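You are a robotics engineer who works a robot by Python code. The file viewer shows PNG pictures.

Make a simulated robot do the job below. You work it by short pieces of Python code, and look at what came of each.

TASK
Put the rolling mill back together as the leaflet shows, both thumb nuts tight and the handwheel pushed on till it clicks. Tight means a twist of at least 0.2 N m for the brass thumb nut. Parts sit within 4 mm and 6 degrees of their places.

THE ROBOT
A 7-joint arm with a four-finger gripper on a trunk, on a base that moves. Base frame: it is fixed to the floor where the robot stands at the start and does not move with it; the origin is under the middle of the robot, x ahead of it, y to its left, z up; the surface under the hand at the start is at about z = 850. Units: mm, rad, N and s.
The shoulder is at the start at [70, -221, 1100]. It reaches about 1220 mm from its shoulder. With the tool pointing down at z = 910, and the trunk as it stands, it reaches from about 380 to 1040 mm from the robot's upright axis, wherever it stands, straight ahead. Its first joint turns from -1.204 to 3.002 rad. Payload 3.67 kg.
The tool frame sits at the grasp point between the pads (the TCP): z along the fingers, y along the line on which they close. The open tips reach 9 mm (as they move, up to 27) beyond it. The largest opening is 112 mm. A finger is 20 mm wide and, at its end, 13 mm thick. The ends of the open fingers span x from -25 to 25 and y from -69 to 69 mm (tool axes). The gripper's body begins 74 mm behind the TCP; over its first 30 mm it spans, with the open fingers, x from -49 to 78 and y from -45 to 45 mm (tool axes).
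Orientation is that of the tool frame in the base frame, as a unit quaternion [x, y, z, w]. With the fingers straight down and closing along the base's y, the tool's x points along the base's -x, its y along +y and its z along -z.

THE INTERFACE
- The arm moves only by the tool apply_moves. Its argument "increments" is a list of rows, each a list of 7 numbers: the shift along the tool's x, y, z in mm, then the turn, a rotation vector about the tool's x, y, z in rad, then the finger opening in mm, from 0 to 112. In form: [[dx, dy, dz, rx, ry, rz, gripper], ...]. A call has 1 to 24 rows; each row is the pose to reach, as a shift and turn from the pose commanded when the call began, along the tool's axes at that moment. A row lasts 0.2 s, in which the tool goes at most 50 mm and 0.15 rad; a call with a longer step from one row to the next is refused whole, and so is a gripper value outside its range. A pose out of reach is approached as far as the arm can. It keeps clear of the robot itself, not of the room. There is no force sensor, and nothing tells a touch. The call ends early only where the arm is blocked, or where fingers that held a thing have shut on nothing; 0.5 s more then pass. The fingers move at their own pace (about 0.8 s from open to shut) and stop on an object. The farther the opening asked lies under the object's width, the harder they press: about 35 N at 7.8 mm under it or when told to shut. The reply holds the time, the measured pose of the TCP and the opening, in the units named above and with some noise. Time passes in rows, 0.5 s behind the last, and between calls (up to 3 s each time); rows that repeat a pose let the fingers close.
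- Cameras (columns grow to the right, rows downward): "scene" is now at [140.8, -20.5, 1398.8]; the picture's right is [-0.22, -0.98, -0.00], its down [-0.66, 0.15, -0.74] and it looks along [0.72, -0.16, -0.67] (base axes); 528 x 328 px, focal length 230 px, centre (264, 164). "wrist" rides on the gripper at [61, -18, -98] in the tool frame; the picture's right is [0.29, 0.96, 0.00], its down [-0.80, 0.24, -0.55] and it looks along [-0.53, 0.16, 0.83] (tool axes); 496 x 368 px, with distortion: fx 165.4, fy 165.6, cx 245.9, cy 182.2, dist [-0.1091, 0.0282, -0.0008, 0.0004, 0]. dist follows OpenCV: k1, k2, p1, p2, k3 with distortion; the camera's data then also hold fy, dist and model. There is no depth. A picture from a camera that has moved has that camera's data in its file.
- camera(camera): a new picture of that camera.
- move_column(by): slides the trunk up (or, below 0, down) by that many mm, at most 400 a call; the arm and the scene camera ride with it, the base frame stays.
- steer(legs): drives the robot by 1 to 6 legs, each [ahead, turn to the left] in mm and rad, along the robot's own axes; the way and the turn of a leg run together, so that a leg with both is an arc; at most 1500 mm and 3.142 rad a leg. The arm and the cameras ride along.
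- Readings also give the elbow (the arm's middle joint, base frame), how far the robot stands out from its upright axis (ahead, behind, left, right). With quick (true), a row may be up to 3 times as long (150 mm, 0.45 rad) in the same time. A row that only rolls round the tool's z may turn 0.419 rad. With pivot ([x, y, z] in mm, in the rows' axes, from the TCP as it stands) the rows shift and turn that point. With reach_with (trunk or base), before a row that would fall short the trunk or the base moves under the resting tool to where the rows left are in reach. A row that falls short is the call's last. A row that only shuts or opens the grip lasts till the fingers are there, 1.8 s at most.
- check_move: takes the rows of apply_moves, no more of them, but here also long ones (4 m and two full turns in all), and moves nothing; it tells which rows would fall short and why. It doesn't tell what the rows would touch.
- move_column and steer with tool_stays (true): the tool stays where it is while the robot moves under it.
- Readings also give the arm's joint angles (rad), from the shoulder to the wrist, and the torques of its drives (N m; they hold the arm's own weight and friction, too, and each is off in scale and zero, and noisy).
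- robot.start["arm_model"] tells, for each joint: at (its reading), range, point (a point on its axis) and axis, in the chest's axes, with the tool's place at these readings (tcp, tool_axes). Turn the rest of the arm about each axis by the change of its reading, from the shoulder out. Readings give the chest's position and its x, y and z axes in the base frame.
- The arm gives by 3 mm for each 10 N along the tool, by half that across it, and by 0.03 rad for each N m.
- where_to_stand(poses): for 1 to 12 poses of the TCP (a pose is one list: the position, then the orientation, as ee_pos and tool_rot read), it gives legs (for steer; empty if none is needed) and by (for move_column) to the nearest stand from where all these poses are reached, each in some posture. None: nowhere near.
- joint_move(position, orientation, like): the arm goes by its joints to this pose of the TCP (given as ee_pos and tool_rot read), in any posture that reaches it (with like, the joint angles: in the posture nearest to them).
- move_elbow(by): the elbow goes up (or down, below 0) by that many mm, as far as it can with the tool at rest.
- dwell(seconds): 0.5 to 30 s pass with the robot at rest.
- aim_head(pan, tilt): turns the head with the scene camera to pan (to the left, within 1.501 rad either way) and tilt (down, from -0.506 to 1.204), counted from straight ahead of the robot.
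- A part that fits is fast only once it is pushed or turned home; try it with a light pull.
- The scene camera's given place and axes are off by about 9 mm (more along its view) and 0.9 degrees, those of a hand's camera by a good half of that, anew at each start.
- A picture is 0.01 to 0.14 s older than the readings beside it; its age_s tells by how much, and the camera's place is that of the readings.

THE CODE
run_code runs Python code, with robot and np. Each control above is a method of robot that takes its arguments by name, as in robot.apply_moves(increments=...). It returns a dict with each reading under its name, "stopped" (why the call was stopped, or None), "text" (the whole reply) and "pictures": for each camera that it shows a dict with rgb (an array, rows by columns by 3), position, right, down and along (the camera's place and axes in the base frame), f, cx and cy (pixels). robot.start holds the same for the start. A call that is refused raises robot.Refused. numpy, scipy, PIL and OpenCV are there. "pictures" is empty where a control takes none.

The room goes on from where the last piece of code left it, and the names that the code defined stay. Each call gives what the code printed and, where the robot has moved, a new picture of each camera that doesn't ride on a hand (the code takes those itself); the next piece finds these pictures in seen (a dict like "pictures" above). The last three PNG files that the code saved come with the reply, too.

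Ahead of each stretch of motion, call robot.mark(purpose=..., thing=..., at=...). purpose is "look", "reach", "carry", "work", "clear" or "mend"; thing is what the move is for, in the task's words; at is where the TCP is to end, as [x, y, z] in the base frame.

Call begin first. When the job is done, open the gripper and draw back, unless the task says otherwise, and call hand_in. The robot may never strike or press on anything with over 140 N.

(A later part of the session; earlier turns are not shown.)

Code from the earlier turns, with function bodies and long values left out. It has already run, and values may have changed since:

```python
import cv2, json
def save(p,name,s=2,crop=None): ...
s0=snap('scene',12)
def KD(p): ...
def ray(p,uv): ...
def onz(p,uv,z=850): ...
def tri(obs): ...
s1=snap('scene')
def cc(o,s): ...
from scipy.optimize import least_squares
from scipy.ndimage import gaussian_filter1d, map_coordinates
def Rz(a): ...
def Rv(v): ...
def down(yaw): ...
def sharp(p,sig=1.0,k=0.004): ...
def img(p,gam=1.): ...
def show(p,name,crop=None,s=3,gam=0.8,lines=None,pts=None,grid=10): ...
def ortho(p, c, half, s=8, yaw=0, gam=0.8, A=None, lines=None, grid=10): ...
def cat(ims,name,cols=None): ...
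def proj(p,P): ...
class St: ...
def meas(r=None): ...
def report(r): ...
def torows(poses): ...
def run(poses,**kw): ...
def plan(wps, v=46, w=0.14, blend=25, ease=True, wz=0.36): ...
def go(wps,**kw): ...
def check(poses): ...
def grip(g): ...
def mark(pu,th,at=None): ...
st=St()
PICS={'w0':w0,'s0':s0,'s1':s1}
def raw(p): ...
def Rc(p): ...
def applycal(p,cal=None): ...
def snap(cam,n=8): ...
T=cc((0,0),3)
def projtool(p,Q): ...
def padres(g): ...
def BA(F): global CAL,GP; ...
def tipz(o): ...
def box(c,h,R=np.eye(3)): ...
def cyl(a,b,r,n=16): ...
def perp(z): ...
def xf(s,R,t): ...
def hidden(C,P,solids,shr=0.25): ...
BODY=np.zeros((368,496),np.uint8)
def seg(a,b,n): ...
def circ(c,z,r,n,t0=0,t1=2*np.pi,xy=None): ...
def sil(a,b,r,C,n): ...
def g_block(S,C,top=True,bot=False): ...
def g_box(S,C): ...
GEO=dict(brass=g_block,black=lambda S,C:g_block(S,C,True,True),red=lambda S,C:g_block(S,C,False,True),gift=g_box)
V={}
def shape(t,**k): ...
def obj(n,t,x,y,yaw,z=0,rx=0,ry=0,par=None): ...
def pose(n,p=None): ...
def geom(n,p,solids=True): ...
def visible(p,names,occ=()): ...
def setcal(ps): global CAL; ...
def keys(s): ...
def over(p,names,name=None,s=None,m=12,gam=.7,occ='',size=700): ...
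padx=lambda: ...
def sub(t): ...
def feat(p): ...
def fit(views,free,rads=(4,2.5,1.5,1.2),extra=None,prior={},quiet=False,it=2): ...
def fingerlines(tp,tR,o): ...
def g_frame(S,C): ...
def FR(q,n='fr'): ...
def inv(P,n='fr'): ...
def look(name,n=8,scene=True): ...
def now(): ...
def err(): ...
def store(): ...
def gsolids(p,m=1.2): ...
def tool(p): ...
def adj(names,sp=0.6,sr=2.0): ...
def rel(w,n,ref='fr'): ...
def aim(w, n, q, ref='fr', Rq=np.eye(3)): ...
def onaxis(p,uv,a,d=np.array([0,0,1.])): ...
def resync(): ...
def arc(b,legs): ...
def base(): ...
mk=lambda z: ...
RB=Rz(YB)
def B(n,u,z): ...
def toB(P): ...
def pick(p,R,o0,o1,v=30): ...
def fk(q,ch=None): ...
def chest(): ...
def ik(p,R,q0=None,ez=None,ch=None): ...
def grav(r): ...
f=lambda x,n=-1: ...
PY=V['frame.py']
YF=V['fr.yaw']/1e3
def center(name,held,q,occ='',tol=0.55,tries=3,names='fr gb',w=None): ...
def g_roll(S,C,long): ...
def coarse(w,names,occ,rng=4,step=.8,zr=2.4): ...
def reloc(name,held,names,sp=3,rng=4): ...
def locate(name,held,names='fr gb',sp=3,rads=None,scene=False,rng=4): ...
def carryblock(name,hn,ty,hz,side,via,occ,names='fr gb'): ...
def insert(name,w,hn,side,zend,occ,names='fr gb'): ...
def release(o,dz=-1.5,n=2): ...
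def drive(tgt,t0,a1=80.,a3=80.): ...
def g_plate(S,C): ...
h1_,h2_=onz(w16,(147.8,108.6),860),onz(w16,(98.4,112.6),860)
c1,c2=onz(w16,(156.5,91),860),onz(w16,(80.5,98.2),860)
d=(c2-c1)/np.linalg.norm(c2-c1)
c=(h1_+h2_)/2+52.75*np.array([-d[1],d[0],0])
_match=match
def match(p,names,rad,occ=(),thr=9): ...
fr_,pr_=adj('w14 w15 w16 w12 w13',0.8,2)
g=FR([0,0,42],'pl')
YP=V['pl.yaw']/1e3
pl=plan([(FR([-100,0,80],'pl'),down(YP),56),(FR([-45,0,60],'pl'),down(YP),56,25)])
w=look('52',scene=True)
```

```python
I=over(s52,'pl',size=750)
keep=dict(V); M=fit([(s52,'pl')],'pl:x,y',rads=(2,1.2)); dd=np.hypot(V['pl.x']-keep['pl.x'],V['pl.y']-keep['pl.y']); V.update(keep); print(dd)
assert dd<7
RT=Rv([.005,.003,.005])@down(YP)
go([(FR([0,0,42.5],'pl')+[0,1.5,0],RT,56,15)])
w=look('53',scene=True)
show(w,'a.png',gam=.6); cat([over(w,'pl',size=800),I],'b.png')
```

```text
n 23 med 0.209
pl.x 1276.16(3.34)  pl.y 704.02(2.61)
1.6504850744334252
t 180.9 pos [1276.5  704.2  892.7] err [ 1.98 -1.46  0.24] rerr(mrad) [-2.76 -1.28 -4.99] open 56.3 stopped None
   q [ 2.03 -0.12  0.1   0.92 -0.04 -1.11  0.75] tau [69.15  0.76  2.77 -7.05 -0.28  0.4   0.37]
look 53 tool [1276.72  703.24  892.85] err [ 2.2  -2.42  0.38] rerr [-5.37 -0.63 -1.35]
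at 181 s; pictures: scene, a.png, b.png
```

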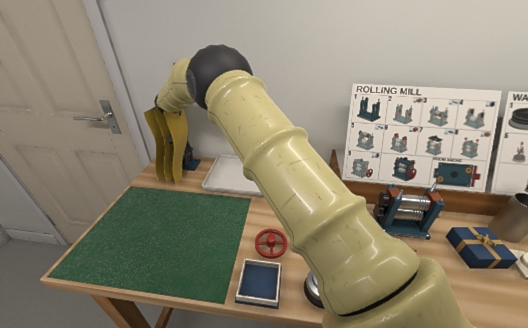

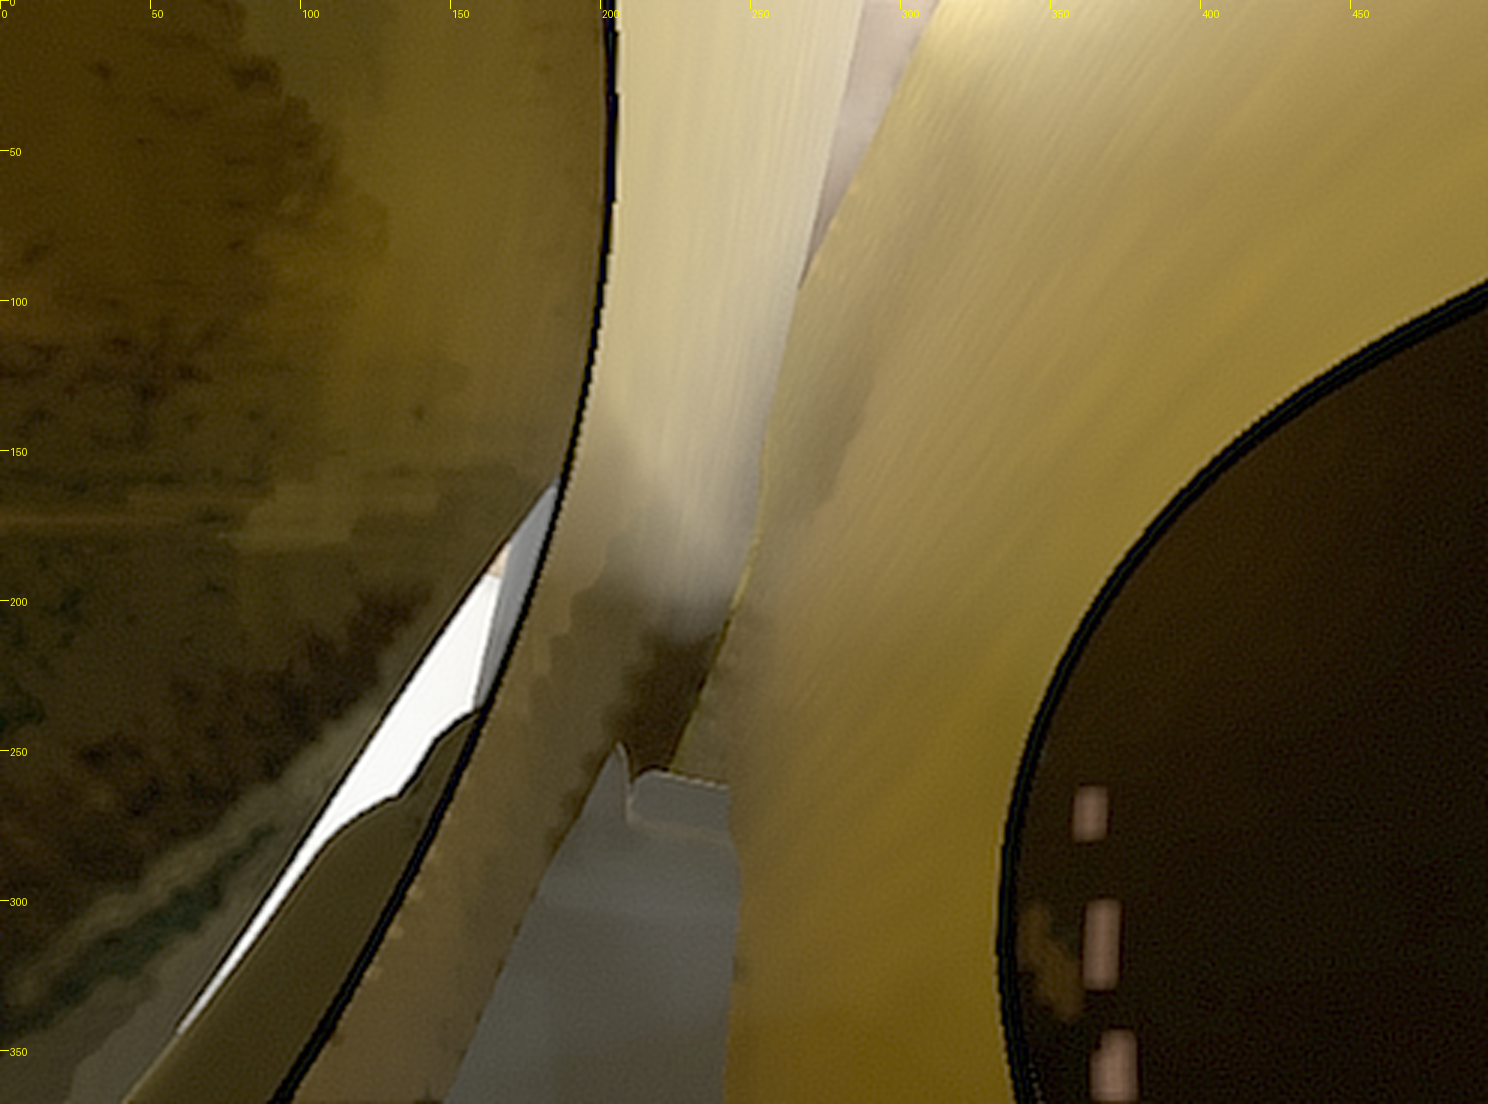

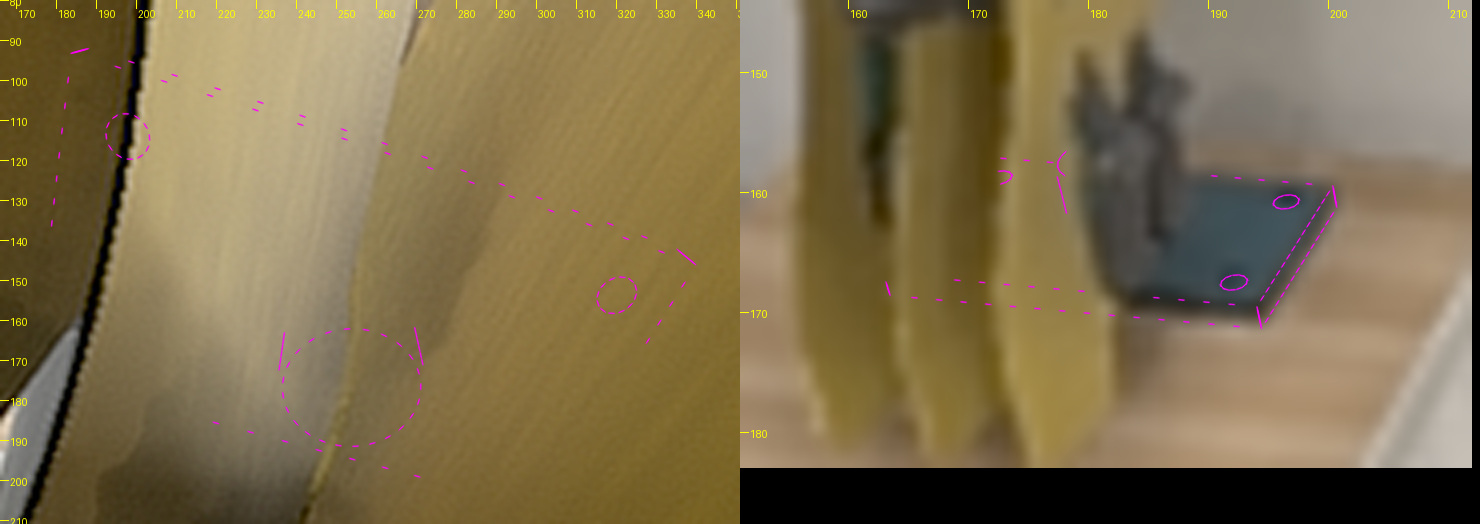

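```python
run([(st.p+[-1.7,.8,0],st.R,56),(st.p+[-1.7,.8,0],st.R,14)])
o=st.r['opening']; assert 20<o<34
mark('carry','top plate',FR([0,0,170]))
TU=-0.9; b=base(); bc=np.array([b[0],b[1],0]); tgt=FR([-35,20,225]); pre=bc+Rz(-TU)@(tgt-bc)
go([(st.p+[-4,1,35],None,None,20),(st.p+[-90,25,110],None,None,35),(pre,down(YF-TU),None,35)],w=.12)
w=look('54',scene=True)
obj('hP','plate',0,0,0,z=-42.5,par='tool')
show(w,'a.png'); over(w,'hP','b.png',size=1200)
```

```text
t 181.8 pos [1275.1  704.3  892.8] err [ 2.28 -2.16  0.34] rerr(mrad) [-2.76 -1.28 -4.99] open 28.2 stopped None
   q [ 2.03 -0.12  0.1   0.92 -0.04 -1.11  0.75] tau [68.18  1.52  2.37 -7.26 -0.18 -0.04  0.42]
t 185.3 pos [ 998.5  609.9 1074.5] err [ 1.5  -0.95 -0.46] rerr(mrad) [-3.77  5.08 -3.5 ] open 28.2 stopped None
   q [ 2.69  0.1   0.36  1.83 -0.3  -0.95  0.15] tau [48.07  1.89  6.44 -8.29  0.1   0.49  0.25]
look 54 tool [ 998.86  608.9  1074.39] err [ 1.86 -1.94 -0.57] rerr [-2.43  4.85 -1.13]
at 185 s; pictures: scene, a.png, b.png
```

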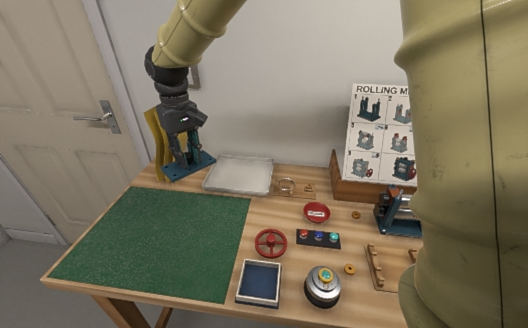

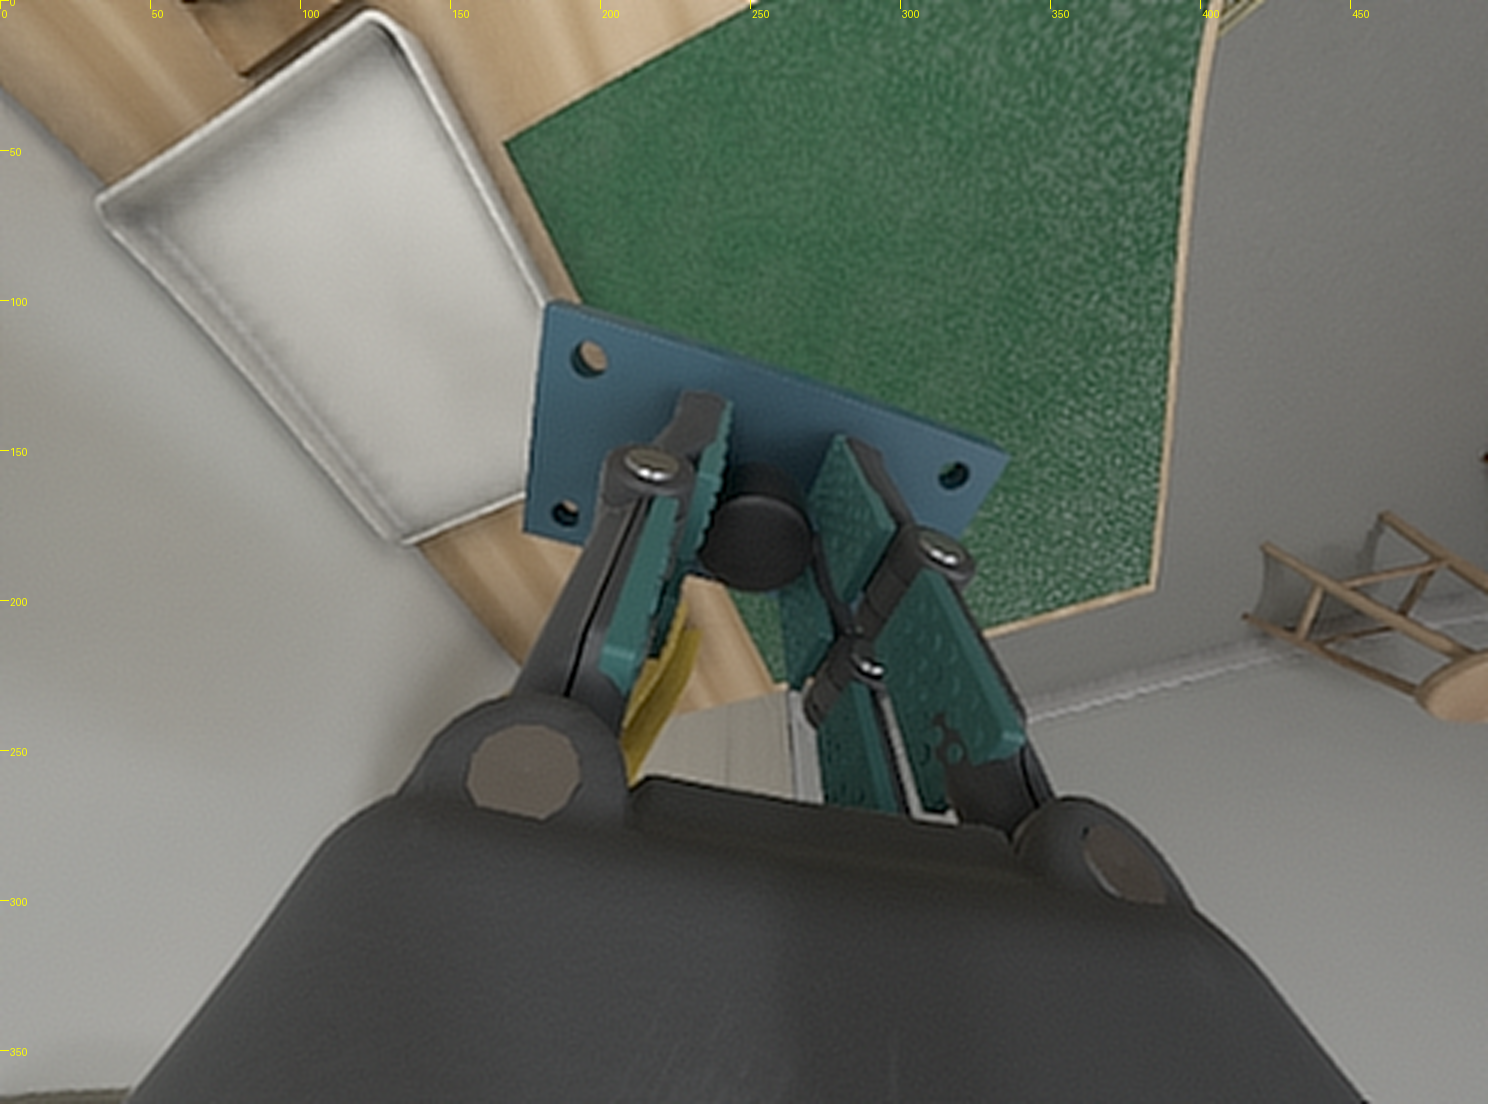

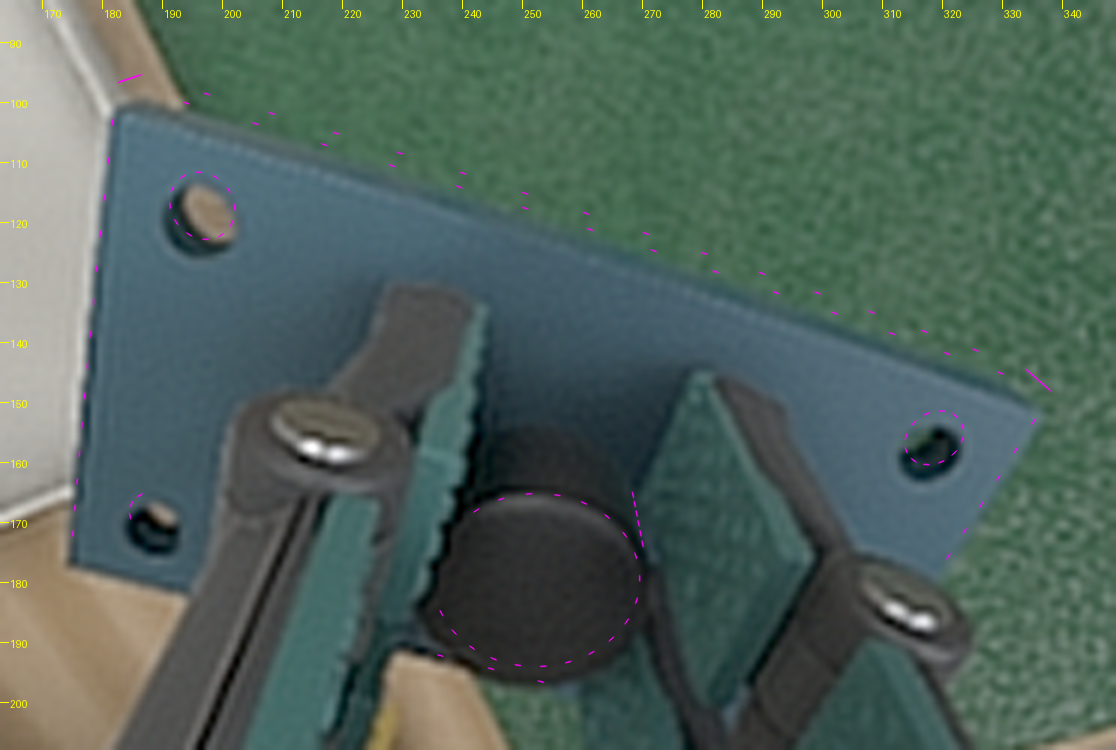

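```python
r=robot.steer(legs=[[0,TU]]); st.r=r; resync(); report(r); print(r['robot x, y, heading'])
shape('hP',x=2); shape('plate',rk=14.5,r=4.5)
w=look('55',scene=True); M=fit([(w54,'hP'),(w55,'hP')],'hP:x,y,z,yaw',rads=(3,2))
M=fit([(w54,'hP'),(w55,'hP'),(w14,'pl'),(w15,'pl'),(w16,'pl')],'hP:x,y,z,yaw,rx,ry pl plate:a,b,h,r,k1,rk',rads=(2,1.5,1.2))
OCC='LA UB kL kR rL rR'
w=reloc('55','hP '+OCC,'fr gb',rng=6)
over(w,'hP fr gb','a.png',size=1400,occ=OCC); over(s55,'hP fr','b.png',occ=OCC)
```

```text
t 188.1 pos [ 834.6   13.1 1074.8] err [0.23 0.59 0.17] rerr(mrad) [-0.08  1.47 -0.51] open 28.2 stopped None
   q [ 2.69  0.1   0.36  1.83 -0.3  -0.94  0.15] tau [47.33  1.85  5.77 -8.56 -0.28  0.31  0.4 ]
[313.0, 479.2, -0.604]
look 55 tool [ 834.37   12.51 1074.63] err [0. 0. 0.] rerr [ 0.  0. -0.]
n 228 med 0.402
hP.x 2.71(0.06)  hP.y -0.08(0.05)  hP.z -41.72(0.12)  hP.yaw -2.98(1.06)
n 416 med 0.182
hP.x 2.50(0.10)  hP.y -0.08(0.06)  hP.z -41.60(0.24)  hP.yaw 0.81(1.36)  hP.rx 3.23(3.78)  hP.ry -28.35(6.00)  pl.x 1273.77(0.17)  pl.y 704.26(0.06)  pl.yaw -264.61(1.48)  plate.a 35.04(0.09)  plate.b 65.24(0.07)  plate.h 10.05(0.18)  plate.r 4.21(0.04)  plate.k1 37.88(0.38)  plate.rk 14.84(0.12)
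n 110 med 0.186
aw55.0 -0.57(0.53)  aw55.1 0.93(0.46)  aw55.2 0.10(0.53)  aw55.3 2.10(2.07)  aw55.4 -0.25(2.32)  aw55.5 -0.79(1.07)
rel [-35.02   7.64 183.16] [  1.29 -27.99 -20.12]
at 188 s; pictures: scene, a.png, b.png
```

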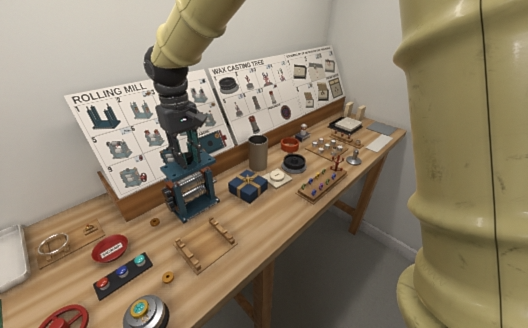

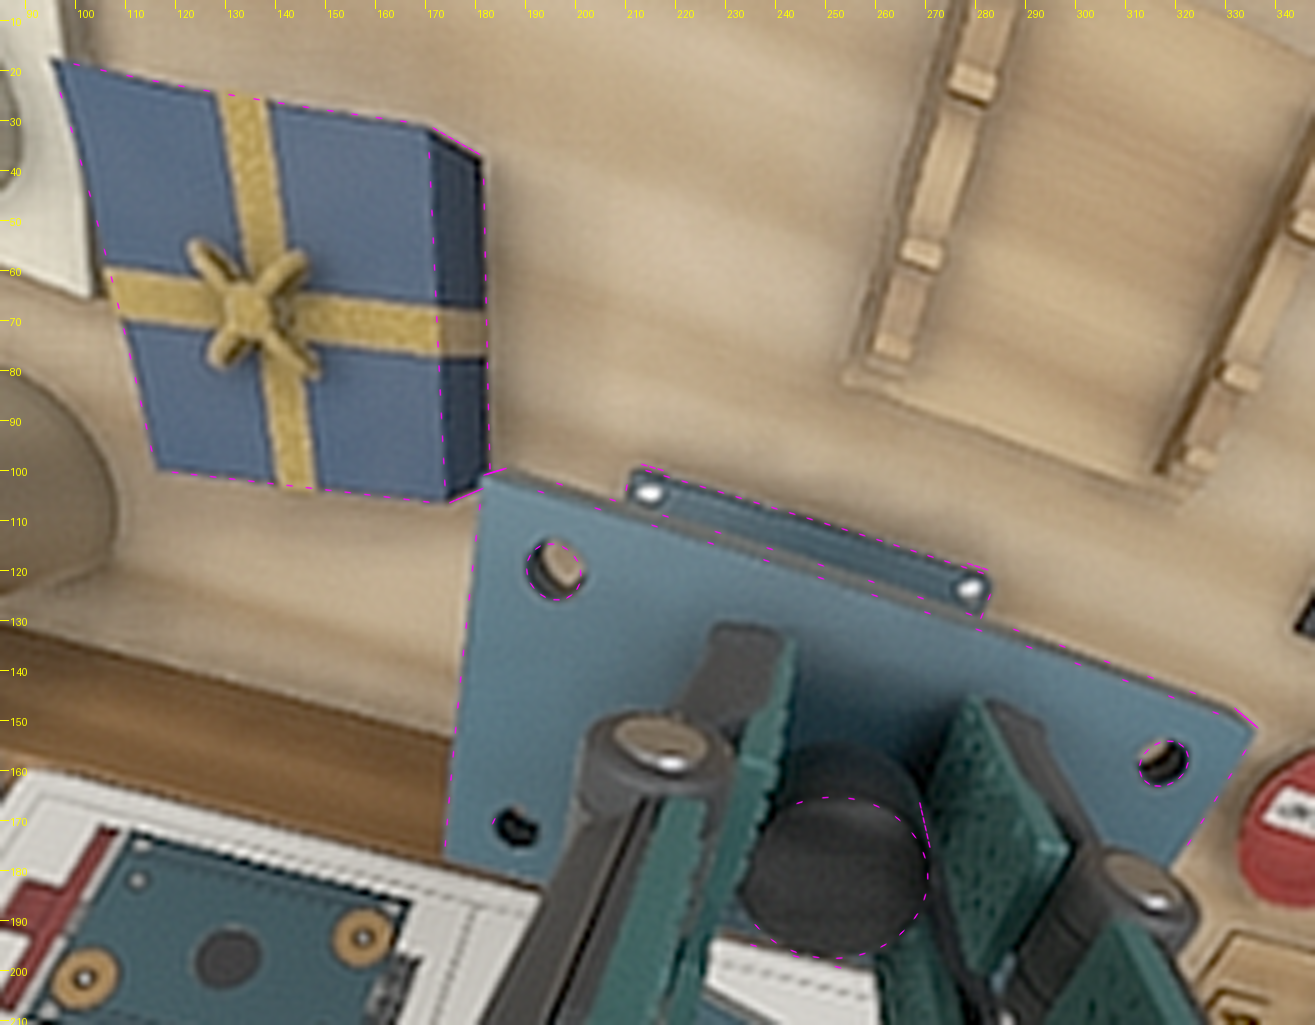

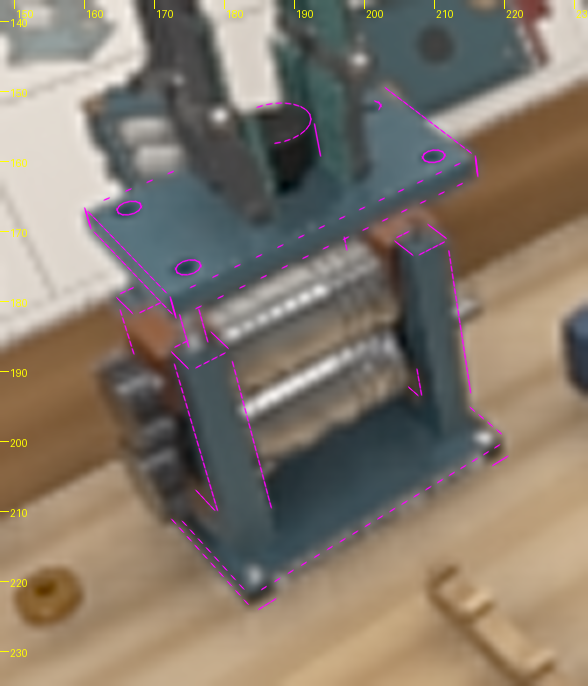

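```python
def rays(p,uv):
    K,D=KD(p); n=cv2.undistortPointsIter(np.array(uv,float).reshape(-1,1,2),K,D,None,None,(3,50,1e-8)).reshape(-1,2)
    return np.c_[n,np.ones(len(n))]@Rc(p).T
LN=Rz(YF)@np.array([-.866,0,.5]); LP=B(913.4,417.6,941.9)
def landmarks(w,refs,occ):
    gr=lambda p:img(p,.8).mean(2).astype(np.float32)
    G=gr(w); m=(1-cv2.dilate(BODY,np.ones((17,17))))*255; m[:10]=0;m[-10:]=0;m[:,:10]=0;m[:,-10:]=0
    U=cv2.goodFeaturesToTrack(G,500,.01,6,mask=m,blockSize=5).reshape(-1,2).astype(int)
    O=sum([geom(n,w)[2] for n in occ.split()],[])+gsolids(w,3); out=[]; h=7; s=9; C=w['position']; RG_=[gr(r) for r in refs]
    for u in U:
        g=np.stack(np.meshgrid(np.arange(-h-s,h+s+1),np.arange(-h-s,h+s+1)),-1)+u+.5; D=rays(w,g); c=len(D)//2
        tt=(853-C[2])/D[:,2]; tl=((LP-C)@LN)/(D@LN); Pl=C+D[c]*tl[c]
        if tl[c]>0 and Pl[2]>940 and toB(Pl)[1]<420: t=tl
        elif 0<tt[c]<600: t=tt
        else: continue
        P=C+D*t[:,None]; ins=(np.abs(g.reshape(-1,2)-u-.5).max(1)<=h)
        if hidden(C,P[ins][::7],O).any(): continue
        Tm=G[u[1]-h:u[1]+h+1,u[0]-h:u[0]+h+1]; obs=[]
        for r,Gr in zip(refs,RG_):
            q=proj(r,P).reshape(*g.shape).astype(np.float32); Wp=cv2.remap(Gr,q[...,0]-.5,q[...,1]-.5,cv2.INTER_CUBIC)
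            S=cv2.matchTemplate(Wp,Tm,cv2.TM_CCOEFF_NORMED); j,i=np.unravel_index(S.argmax(),S.shape)
            if S.max()<.88 or min(i,j)==0 or max(i,j)==2*s: continue
            try: _,Mx=cv2.findTransformECC(Tm,Wp,np.array([[1,0,i],[0,1,j]],np.float32),cv2.MOTION_TRANSLATION,(3,30,1e-4),None,1)
            except cv2.error: continue
            obs.append((r,[map_coordinates(q[...,k].astype(float),[[Mx[1,2]+h],[Mx[0,2]+h]],order=1)[0] for k in (0,1)]))
        if len(obs)<3 or np.ptp([o[0]['position'] for o in obs],axis=0).max()<60: continue
        X,_=tri(obs)
        if max(np.linalg.norm(proj(r,X)[0]-q) for r,q in obs)<.7: out.append((X,u+.5))
    return np.array([o[0] for o in out]),np.array([o[1] for o in out])
def reloc2(name,refs,occ):
    w=PICS['w'+name]; X,U=landmarks(w,refs,occ); K=['aw%s.%d'%(name,i) for i in range(6)]; x0=np.array([V[k] for k in K])
    def f(x): V.update(zip(K,x)); setcal([w]); return (proj(w,X)-U).ravel()
    s=least_squares(f,x0,loss='cauchy',f_scale=.3); r=f(s.x)
    print('landmarks',len(X),'med',np.median(np.abs(r)).round(2),'adj',x0,'->',s.x,'sd',.25*np.sqrt(np.diag(np.linalg.inv(s.jac.T@s.jac)))); return X
REF=[w7,w11,w18,w24,w45,w51,w36,w43,w49]
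X=reloc2('55',REF,'hP fr'); print(rel(w55,'hP'))
p,R=aim(w55,'hP',[0,0,159.5],Rq=Rv([0,-.014,0])); print(p-st.p)
go([(p+[0,0,12],R,None,25),(p,R,None,12)])
w=look('56',scene=True); M=fit([(w56,'hP')],'hP:x,y,z,yaw',rads=(1.5,1.2))
w=reloc('56','hP '+OCC,'fr gb'); X=reloc2('56',REF,'hP fr'); print(rel(w56,'hP'))
show(w56,'a.png',pts=X); over(w56,'hP fr','b.png',size=1500,occ=OCC)
```

```text
landmarks 48 med 0.08 adj [-0.57  0.93  0.1   2.1  -0.25 -0.79] -> [-1.26  0.69 -0.44  2.28 -2.99  1.14] sd [0.31 0.31 0.14 0.71 1.57 0.34]
(array([-35.51,   7.27, 182.64]), array([  2.23, -30.59, -18.2 ]))
[ 33.03 -16.48 -23.1 ]
t 189.8 pos [ 866.7   -1.6 1054.1] err [-0.7   2.37  2.57] rerr(mrad) [ 1.79 -1.54 -4.6 ] open 28.2 stopped None
   q [ 2.61  0.08  0.36  1.74 -0.3  -0.96  0.13] tau [52.57  1.35  6.84 -9.68 -0.11  0.34  0.45]
look 56 tool [ 866.47   -3.33 1053.25] err [-0.93  0.63  1.72] rerr [ 4.27 -2.5  -0.33]
n 108 med 0.272
hP.x 2.57(0.07)  hP.y -0.16(0.07)  hP.z -41.74(0.15)  hP.yaw 1.70(1.31)
n 139 med 0.072
aw56.0 0.19(0.20)  aw56.1 0.29(0.25)  aw56.2 -0.23(0.44)  aw56.3 0.95(1.55)  aw56.4 -0.31(1.32)  aw56.5 0.45(0.80)
rel [  0.48   0.39 161.28] [  2.74 -13.11  -0.11]
landmarks 80 med 0.06 adj [ 0.19  0.29 -0.23  0.95 -0.31  0.45] -> [ 0.06  0.21 -0.36  1.13 -0.56  1.08] sd [0.13 0.16 0.06 0.35 0.73 0.2 ]
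(array([  0.39,   0.3 , 161.15]), array([  2.98, -13.3 ,   0.52]))
at 190 s; pictures: scene, a.png, b.png
```

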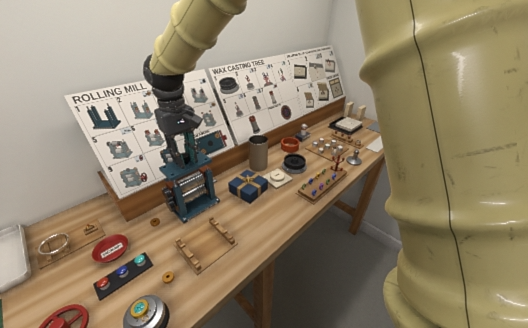

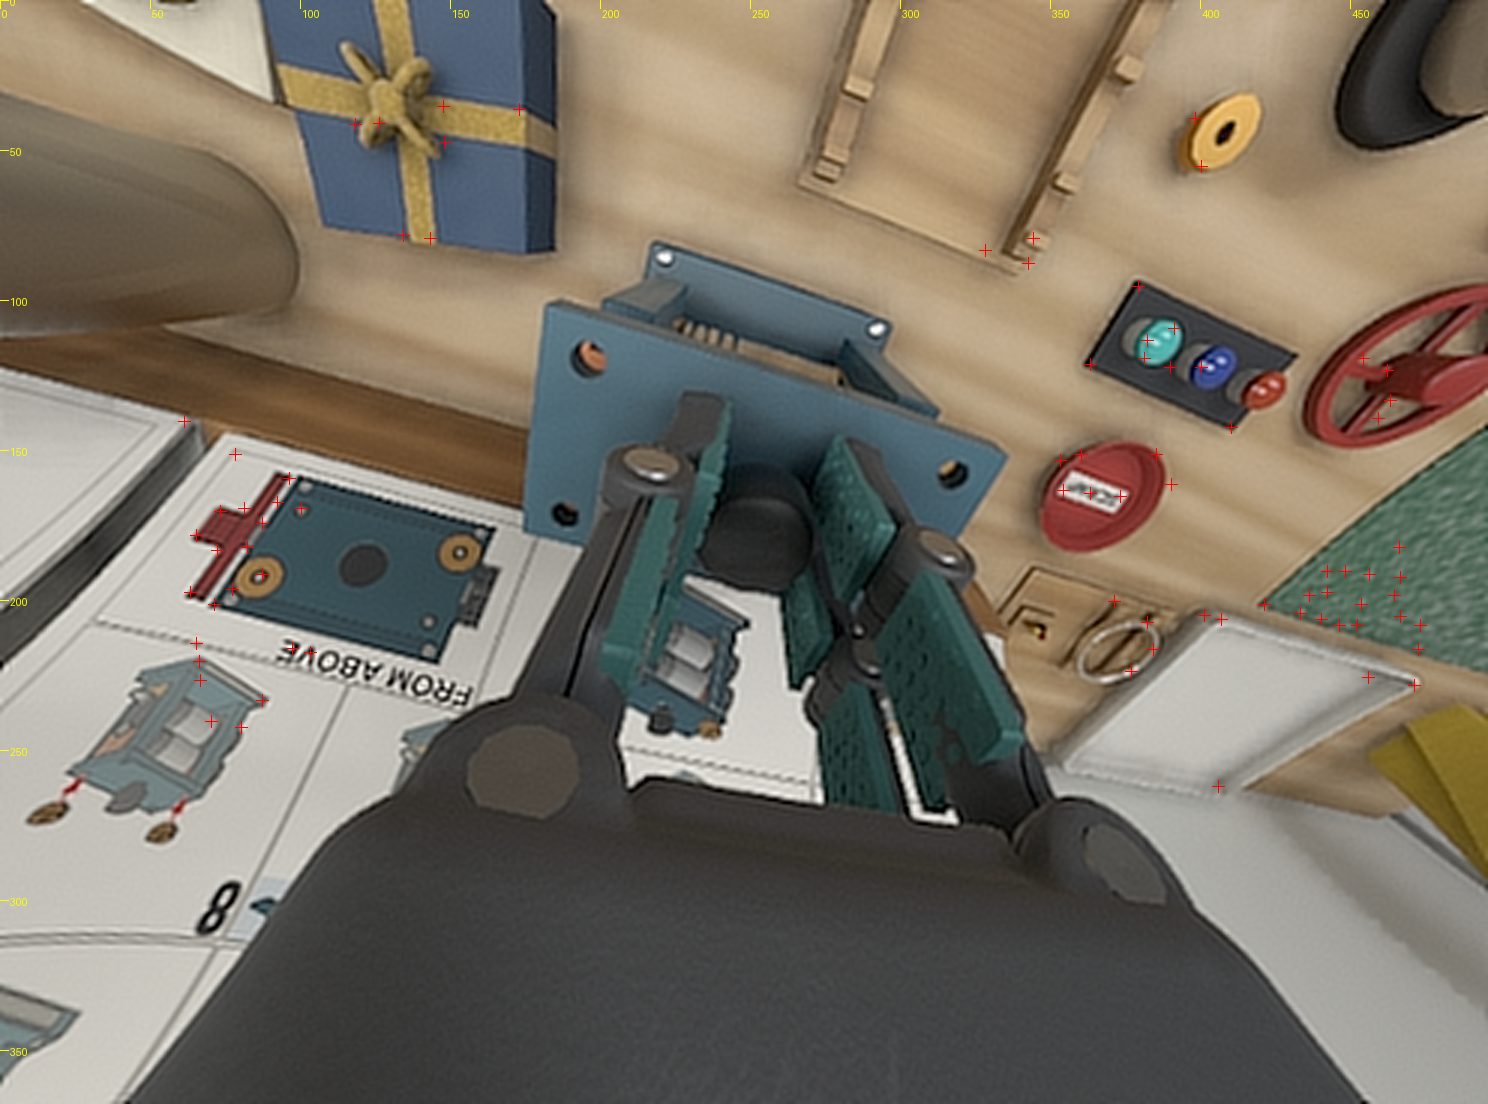

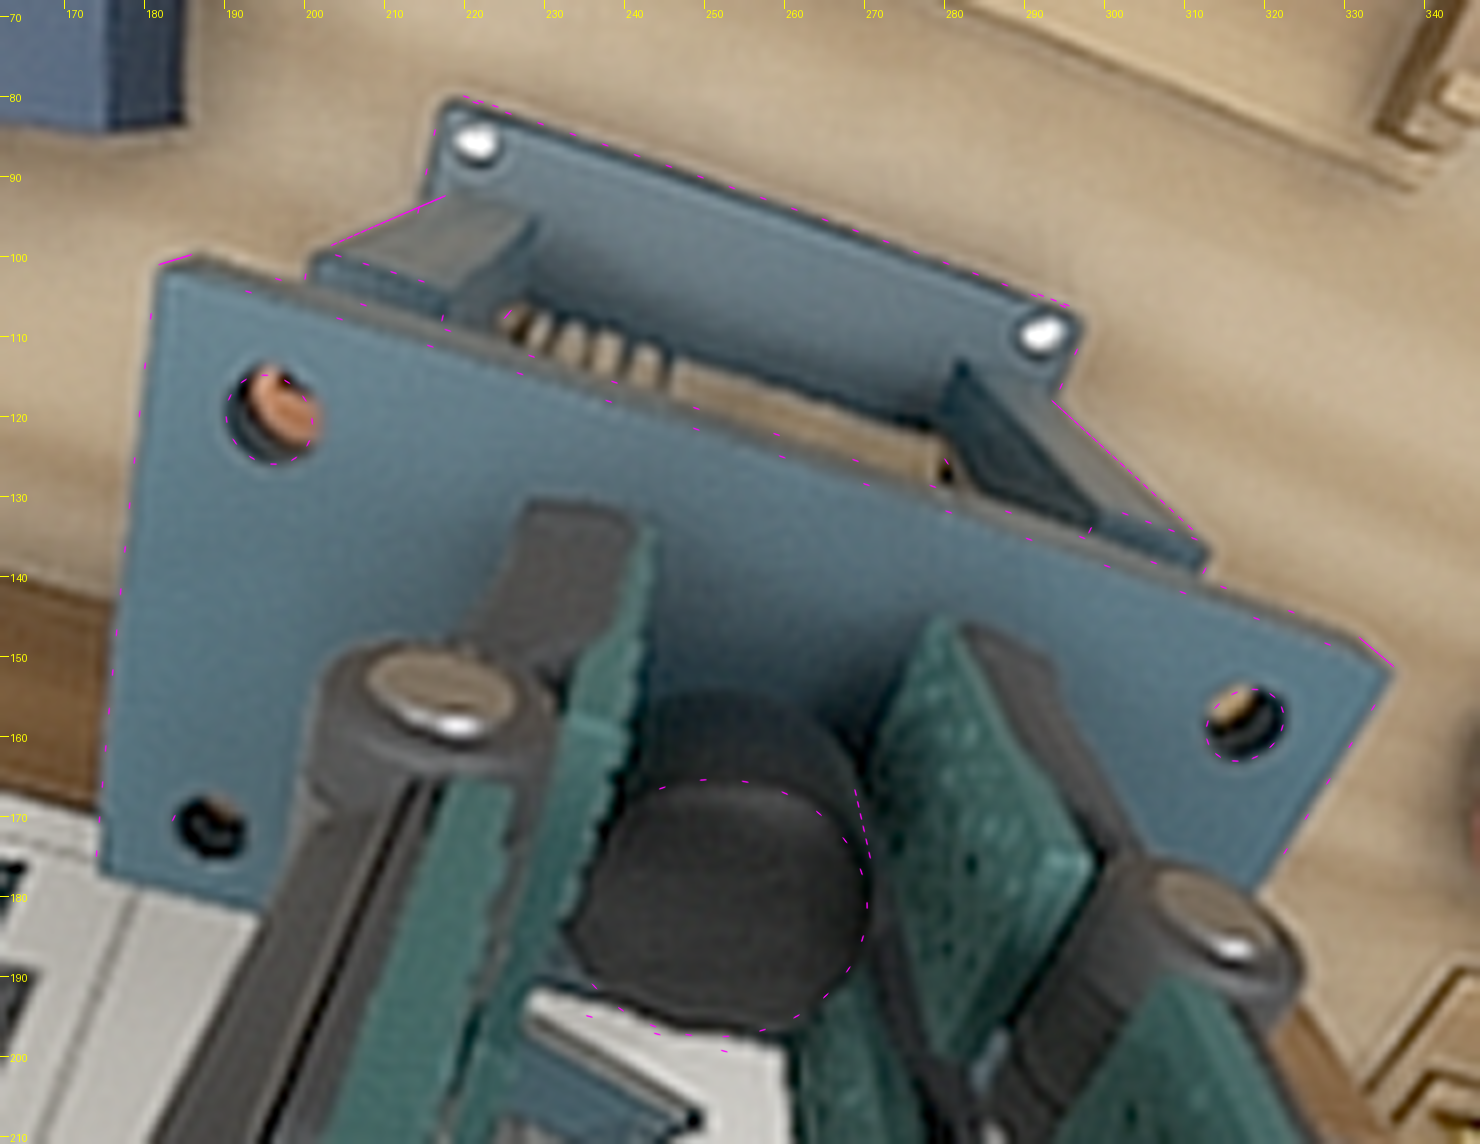

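```python
R0=pose('fr')[1]; p=st.p+R0@[-.4,-.3,0]
run([(p-[0,0,k],st.R,st.g) for k in (3,6,9,12.5)])
def platelook(n):
    w=look(n,scene=True); fit([(w,'hP')],'hP:x,y,z,yaw,rx,ry',rads=(2.5,1.5,1.2))
    reloc(n,'hP '+OCC,'fr gb'); reloc2(n,REF,'hP fr'); print(rel(w,'hP')); return w
w=platelook('57'); over(w,'hP fr','b.png',size=1300,occ=OCC)
```

```text
t 190.9 pos [ 866.1   -3.  1039.1] err [-0.83  1.15  0.07] rerr(mrad) [ 1.79 -1.54 -4.6 ] open 28.2 stopped None
   q [ 2.6   0.07  0.35  1.75 -0.31 -0.93  0.13] tau [53.61  1.99  7.51 -7.59 -0.11  0.47  0.19]
look 57 tool [ 866.23   -3.46 1038.92] err [-0.7   0.69 -0.11] rerr [ 3.7  -2.15  0.18]
n 108 med 0.212
hP.x 2.71(0.10)  hP.y -0.10(0.07)  hP.z -41.54(0.21)  hP.yaw -1.90(1.67)  hP.rx -8.91(4.46)  hP.ry -38.98(7.08)
n 135 med 0.087
aw57.0 -0.07(0.19)  aw57.1 0.93(0.26)  aw57.2 0.96(0.49)  aw57.3 1.54(1.68)  aw57.4 0.15(1.35)  aw57.5 -0.03(0.79)
rel [ -0.02   0.82 148.35] [ -9.69 -22.93  -3.35]
landmarks 74 med 0.05 adj [-0.07  0.93  0.96  1.54  0.15 -0.03] -> [-0.3   0.92  0.88  1.26 -1.02  0.32] sd [0.13 0.17 0.07 0.39 0.83 0.2 ]
(array([ -0.2 ,   0.76, 148.27]), array([ -9.64, -24.14,  -3.01]))
at 191 s; pictures: scene, b.png
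```

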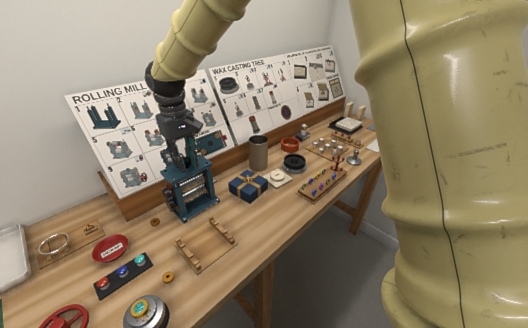

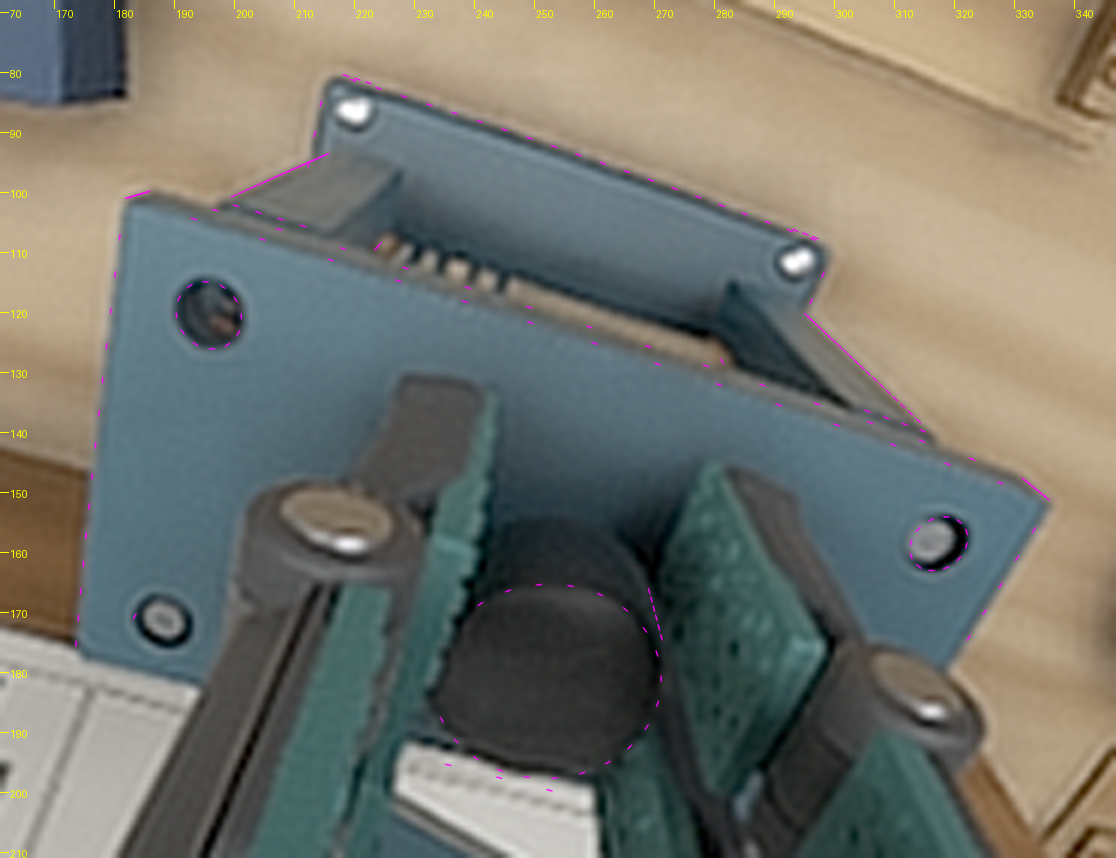

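```python
go([(st.p+R0@[0,-.4,-21.3],None,None,6)])
w=platelook('58'); over(w,'hP fr','b.png',size=1300,occ=OCC)
```

```text
t 192.3 pos [ 866.6   -2.3 1021. ] err [-0.23  2.24  3.27] rerr(mrad) [ 3.27 -5.76 -0.64] open 28.2 stopped None
   q [ 2.58  0.07  0.35  1.76 -0.31 -0.9   0.13] tau [45.46 -0.56  4.28 -5.57 -0.39  0.67  0.41]
look 58 tool [ 866.43   -2.78 1022.24] err [-0.4   1.76  4.51] rerr [ 4.15 -7.19  2.34]
n 104 med 0.162
hP.x 2.67(0.09)  hP.y 0.04(0.07)  hP.z -41.34(0.21)  hP.yaw -1.04(1.64)  hP.rx -4.57(4.63)  hP.ry -43.20(6.59)
n 125 med 0.087
aw58.0 -0.60(0.16)  aw58.1 0.03(0.21)  aw58.2 -0.94(0.47)  aw58.3 0.31(1.62)  aw58.4 1.41(1.28)  aw58.5 -1.11(0.79)
rel [ -0.17   0.67 129.97] [ -5.07 -31.02  -1.54]
landmarks 65 med 0.05 adj [-0.6   0.03 -0.94  0.31  1.41 -1.11] -> [-0.71  0.27 -0.75 -0.67  1.15 -1.34] sd [0.1  0.14 0.06 0.31 0.66 0.2 ]
(array([ -0.32,   0.83, 130.16]), array([ -5.95, -31.53,  -1.77]))
at 192 s; pictures: scene, b.png
```

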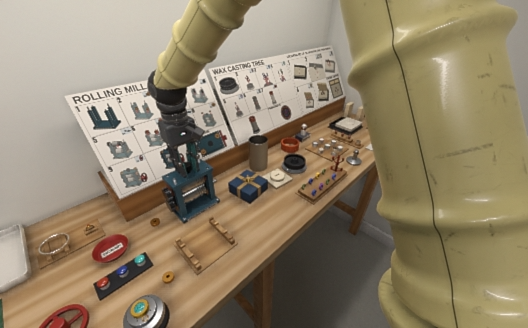

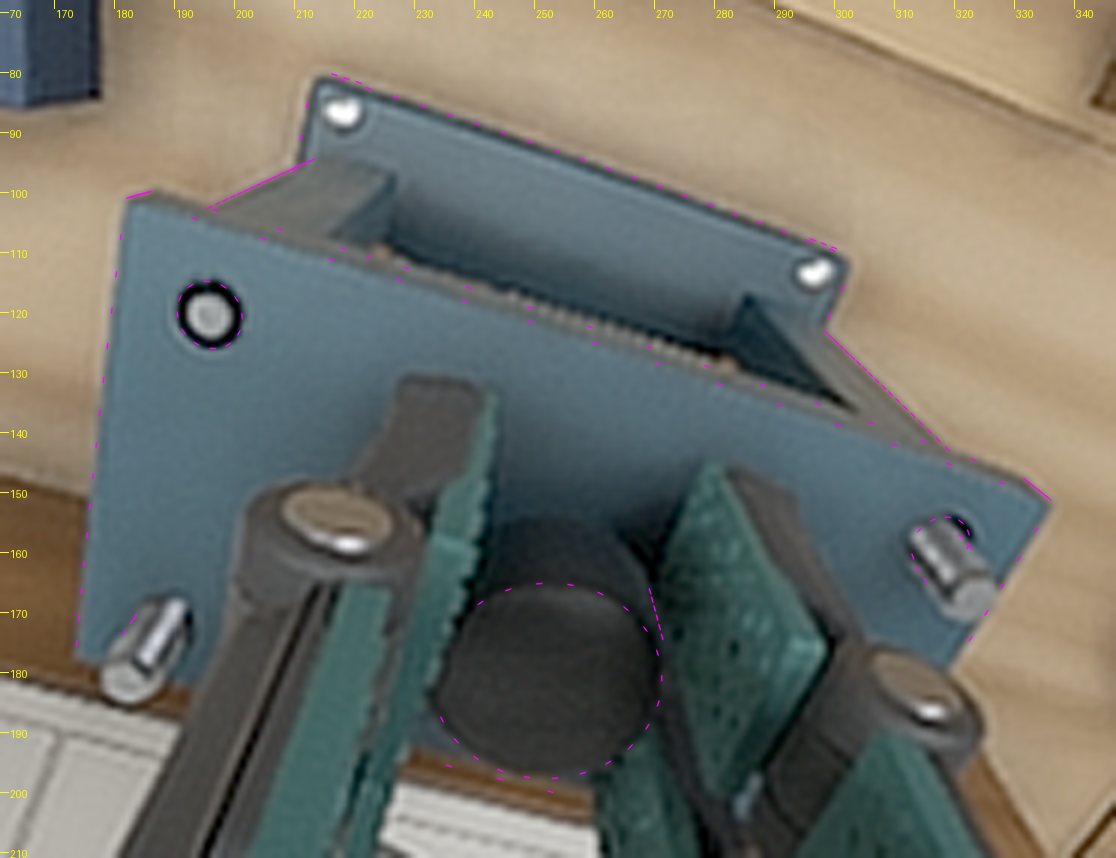

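```python
mark('clear','top plate',st.p+[0,0,45])
run([(st.p+[0,0,2],st.R,46)])
obj('TP','plate',0,0,0,z=128,par='fr')
w=look('59',scene=True); reloc('59','TP '+OCC,'fr gb'); reloc2('59',REF,'TP fr')
M=fit([(w,'TP','fr')],'TP:x,y,z,yaw',rads=(2,1.5,1.2)); M=fit([(w,'TP','fr')],'TP:x,y,z,yaw,rx,ry',rads=(1.5,1.2))
over(w,'TP fr','b.png',size=1300,occ=OCC); cat([show(s,None,(155,150,225,225),11) for s in (s58,s59)],'a.png')
```

```text
t 193.0 pos [ 866.9   -1.8 1020.3] err [0.07 2.74 0.57] rerr(mrad) [0.39 2.71 1.36] open 45.7 stopped None
   q [ 2.58  0.07  0.35  1.76 -0.31 -0.9   0.13] tau [47.96  1.06  6.44 -5.48 -0.21  0.43  0.22]
look 59 tool [ 865.28   -3.51 1022.27] err [-1.54  1.03  2.54] rerr [-1.44  3.39  1.07]
n 123 med 0.08
aw59.0 0.58(0.16)  aw59.1 0.57(0.21)  aw59.2 -2.22(0.45)  aw59.3 1.37(1.60)  aw59.4 -0.45(1.30)  aw59.5 -0.33(0.76)
landmarks 54 med 0.07 adj [ 0.58  0.57 -2.22  1.37 -0.45 -0.33] -> [ 0.39  0.69 -1.92  1.46 -1.77 -0.38] sd [0.12 0.18 0.06 0.4  0.85 0.27]
n 108 med 0.216
TP.x -0.50(0.08)  TP.y 0.67(0.08)  TP.z 128.79(0.22)  TP.yaw -0.79(1.50)
n 109 med 0.246
TP.x -0.58(0.10)  TP.y 0.70(0.09)  TP.z 128.62(0.26)  TP.yaw -3.71(1.77)  TP.rx -18.00(5.25)  TP.ry 1.18(6.43)
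at 193 s; pictures: scene, b.png, a.png
```

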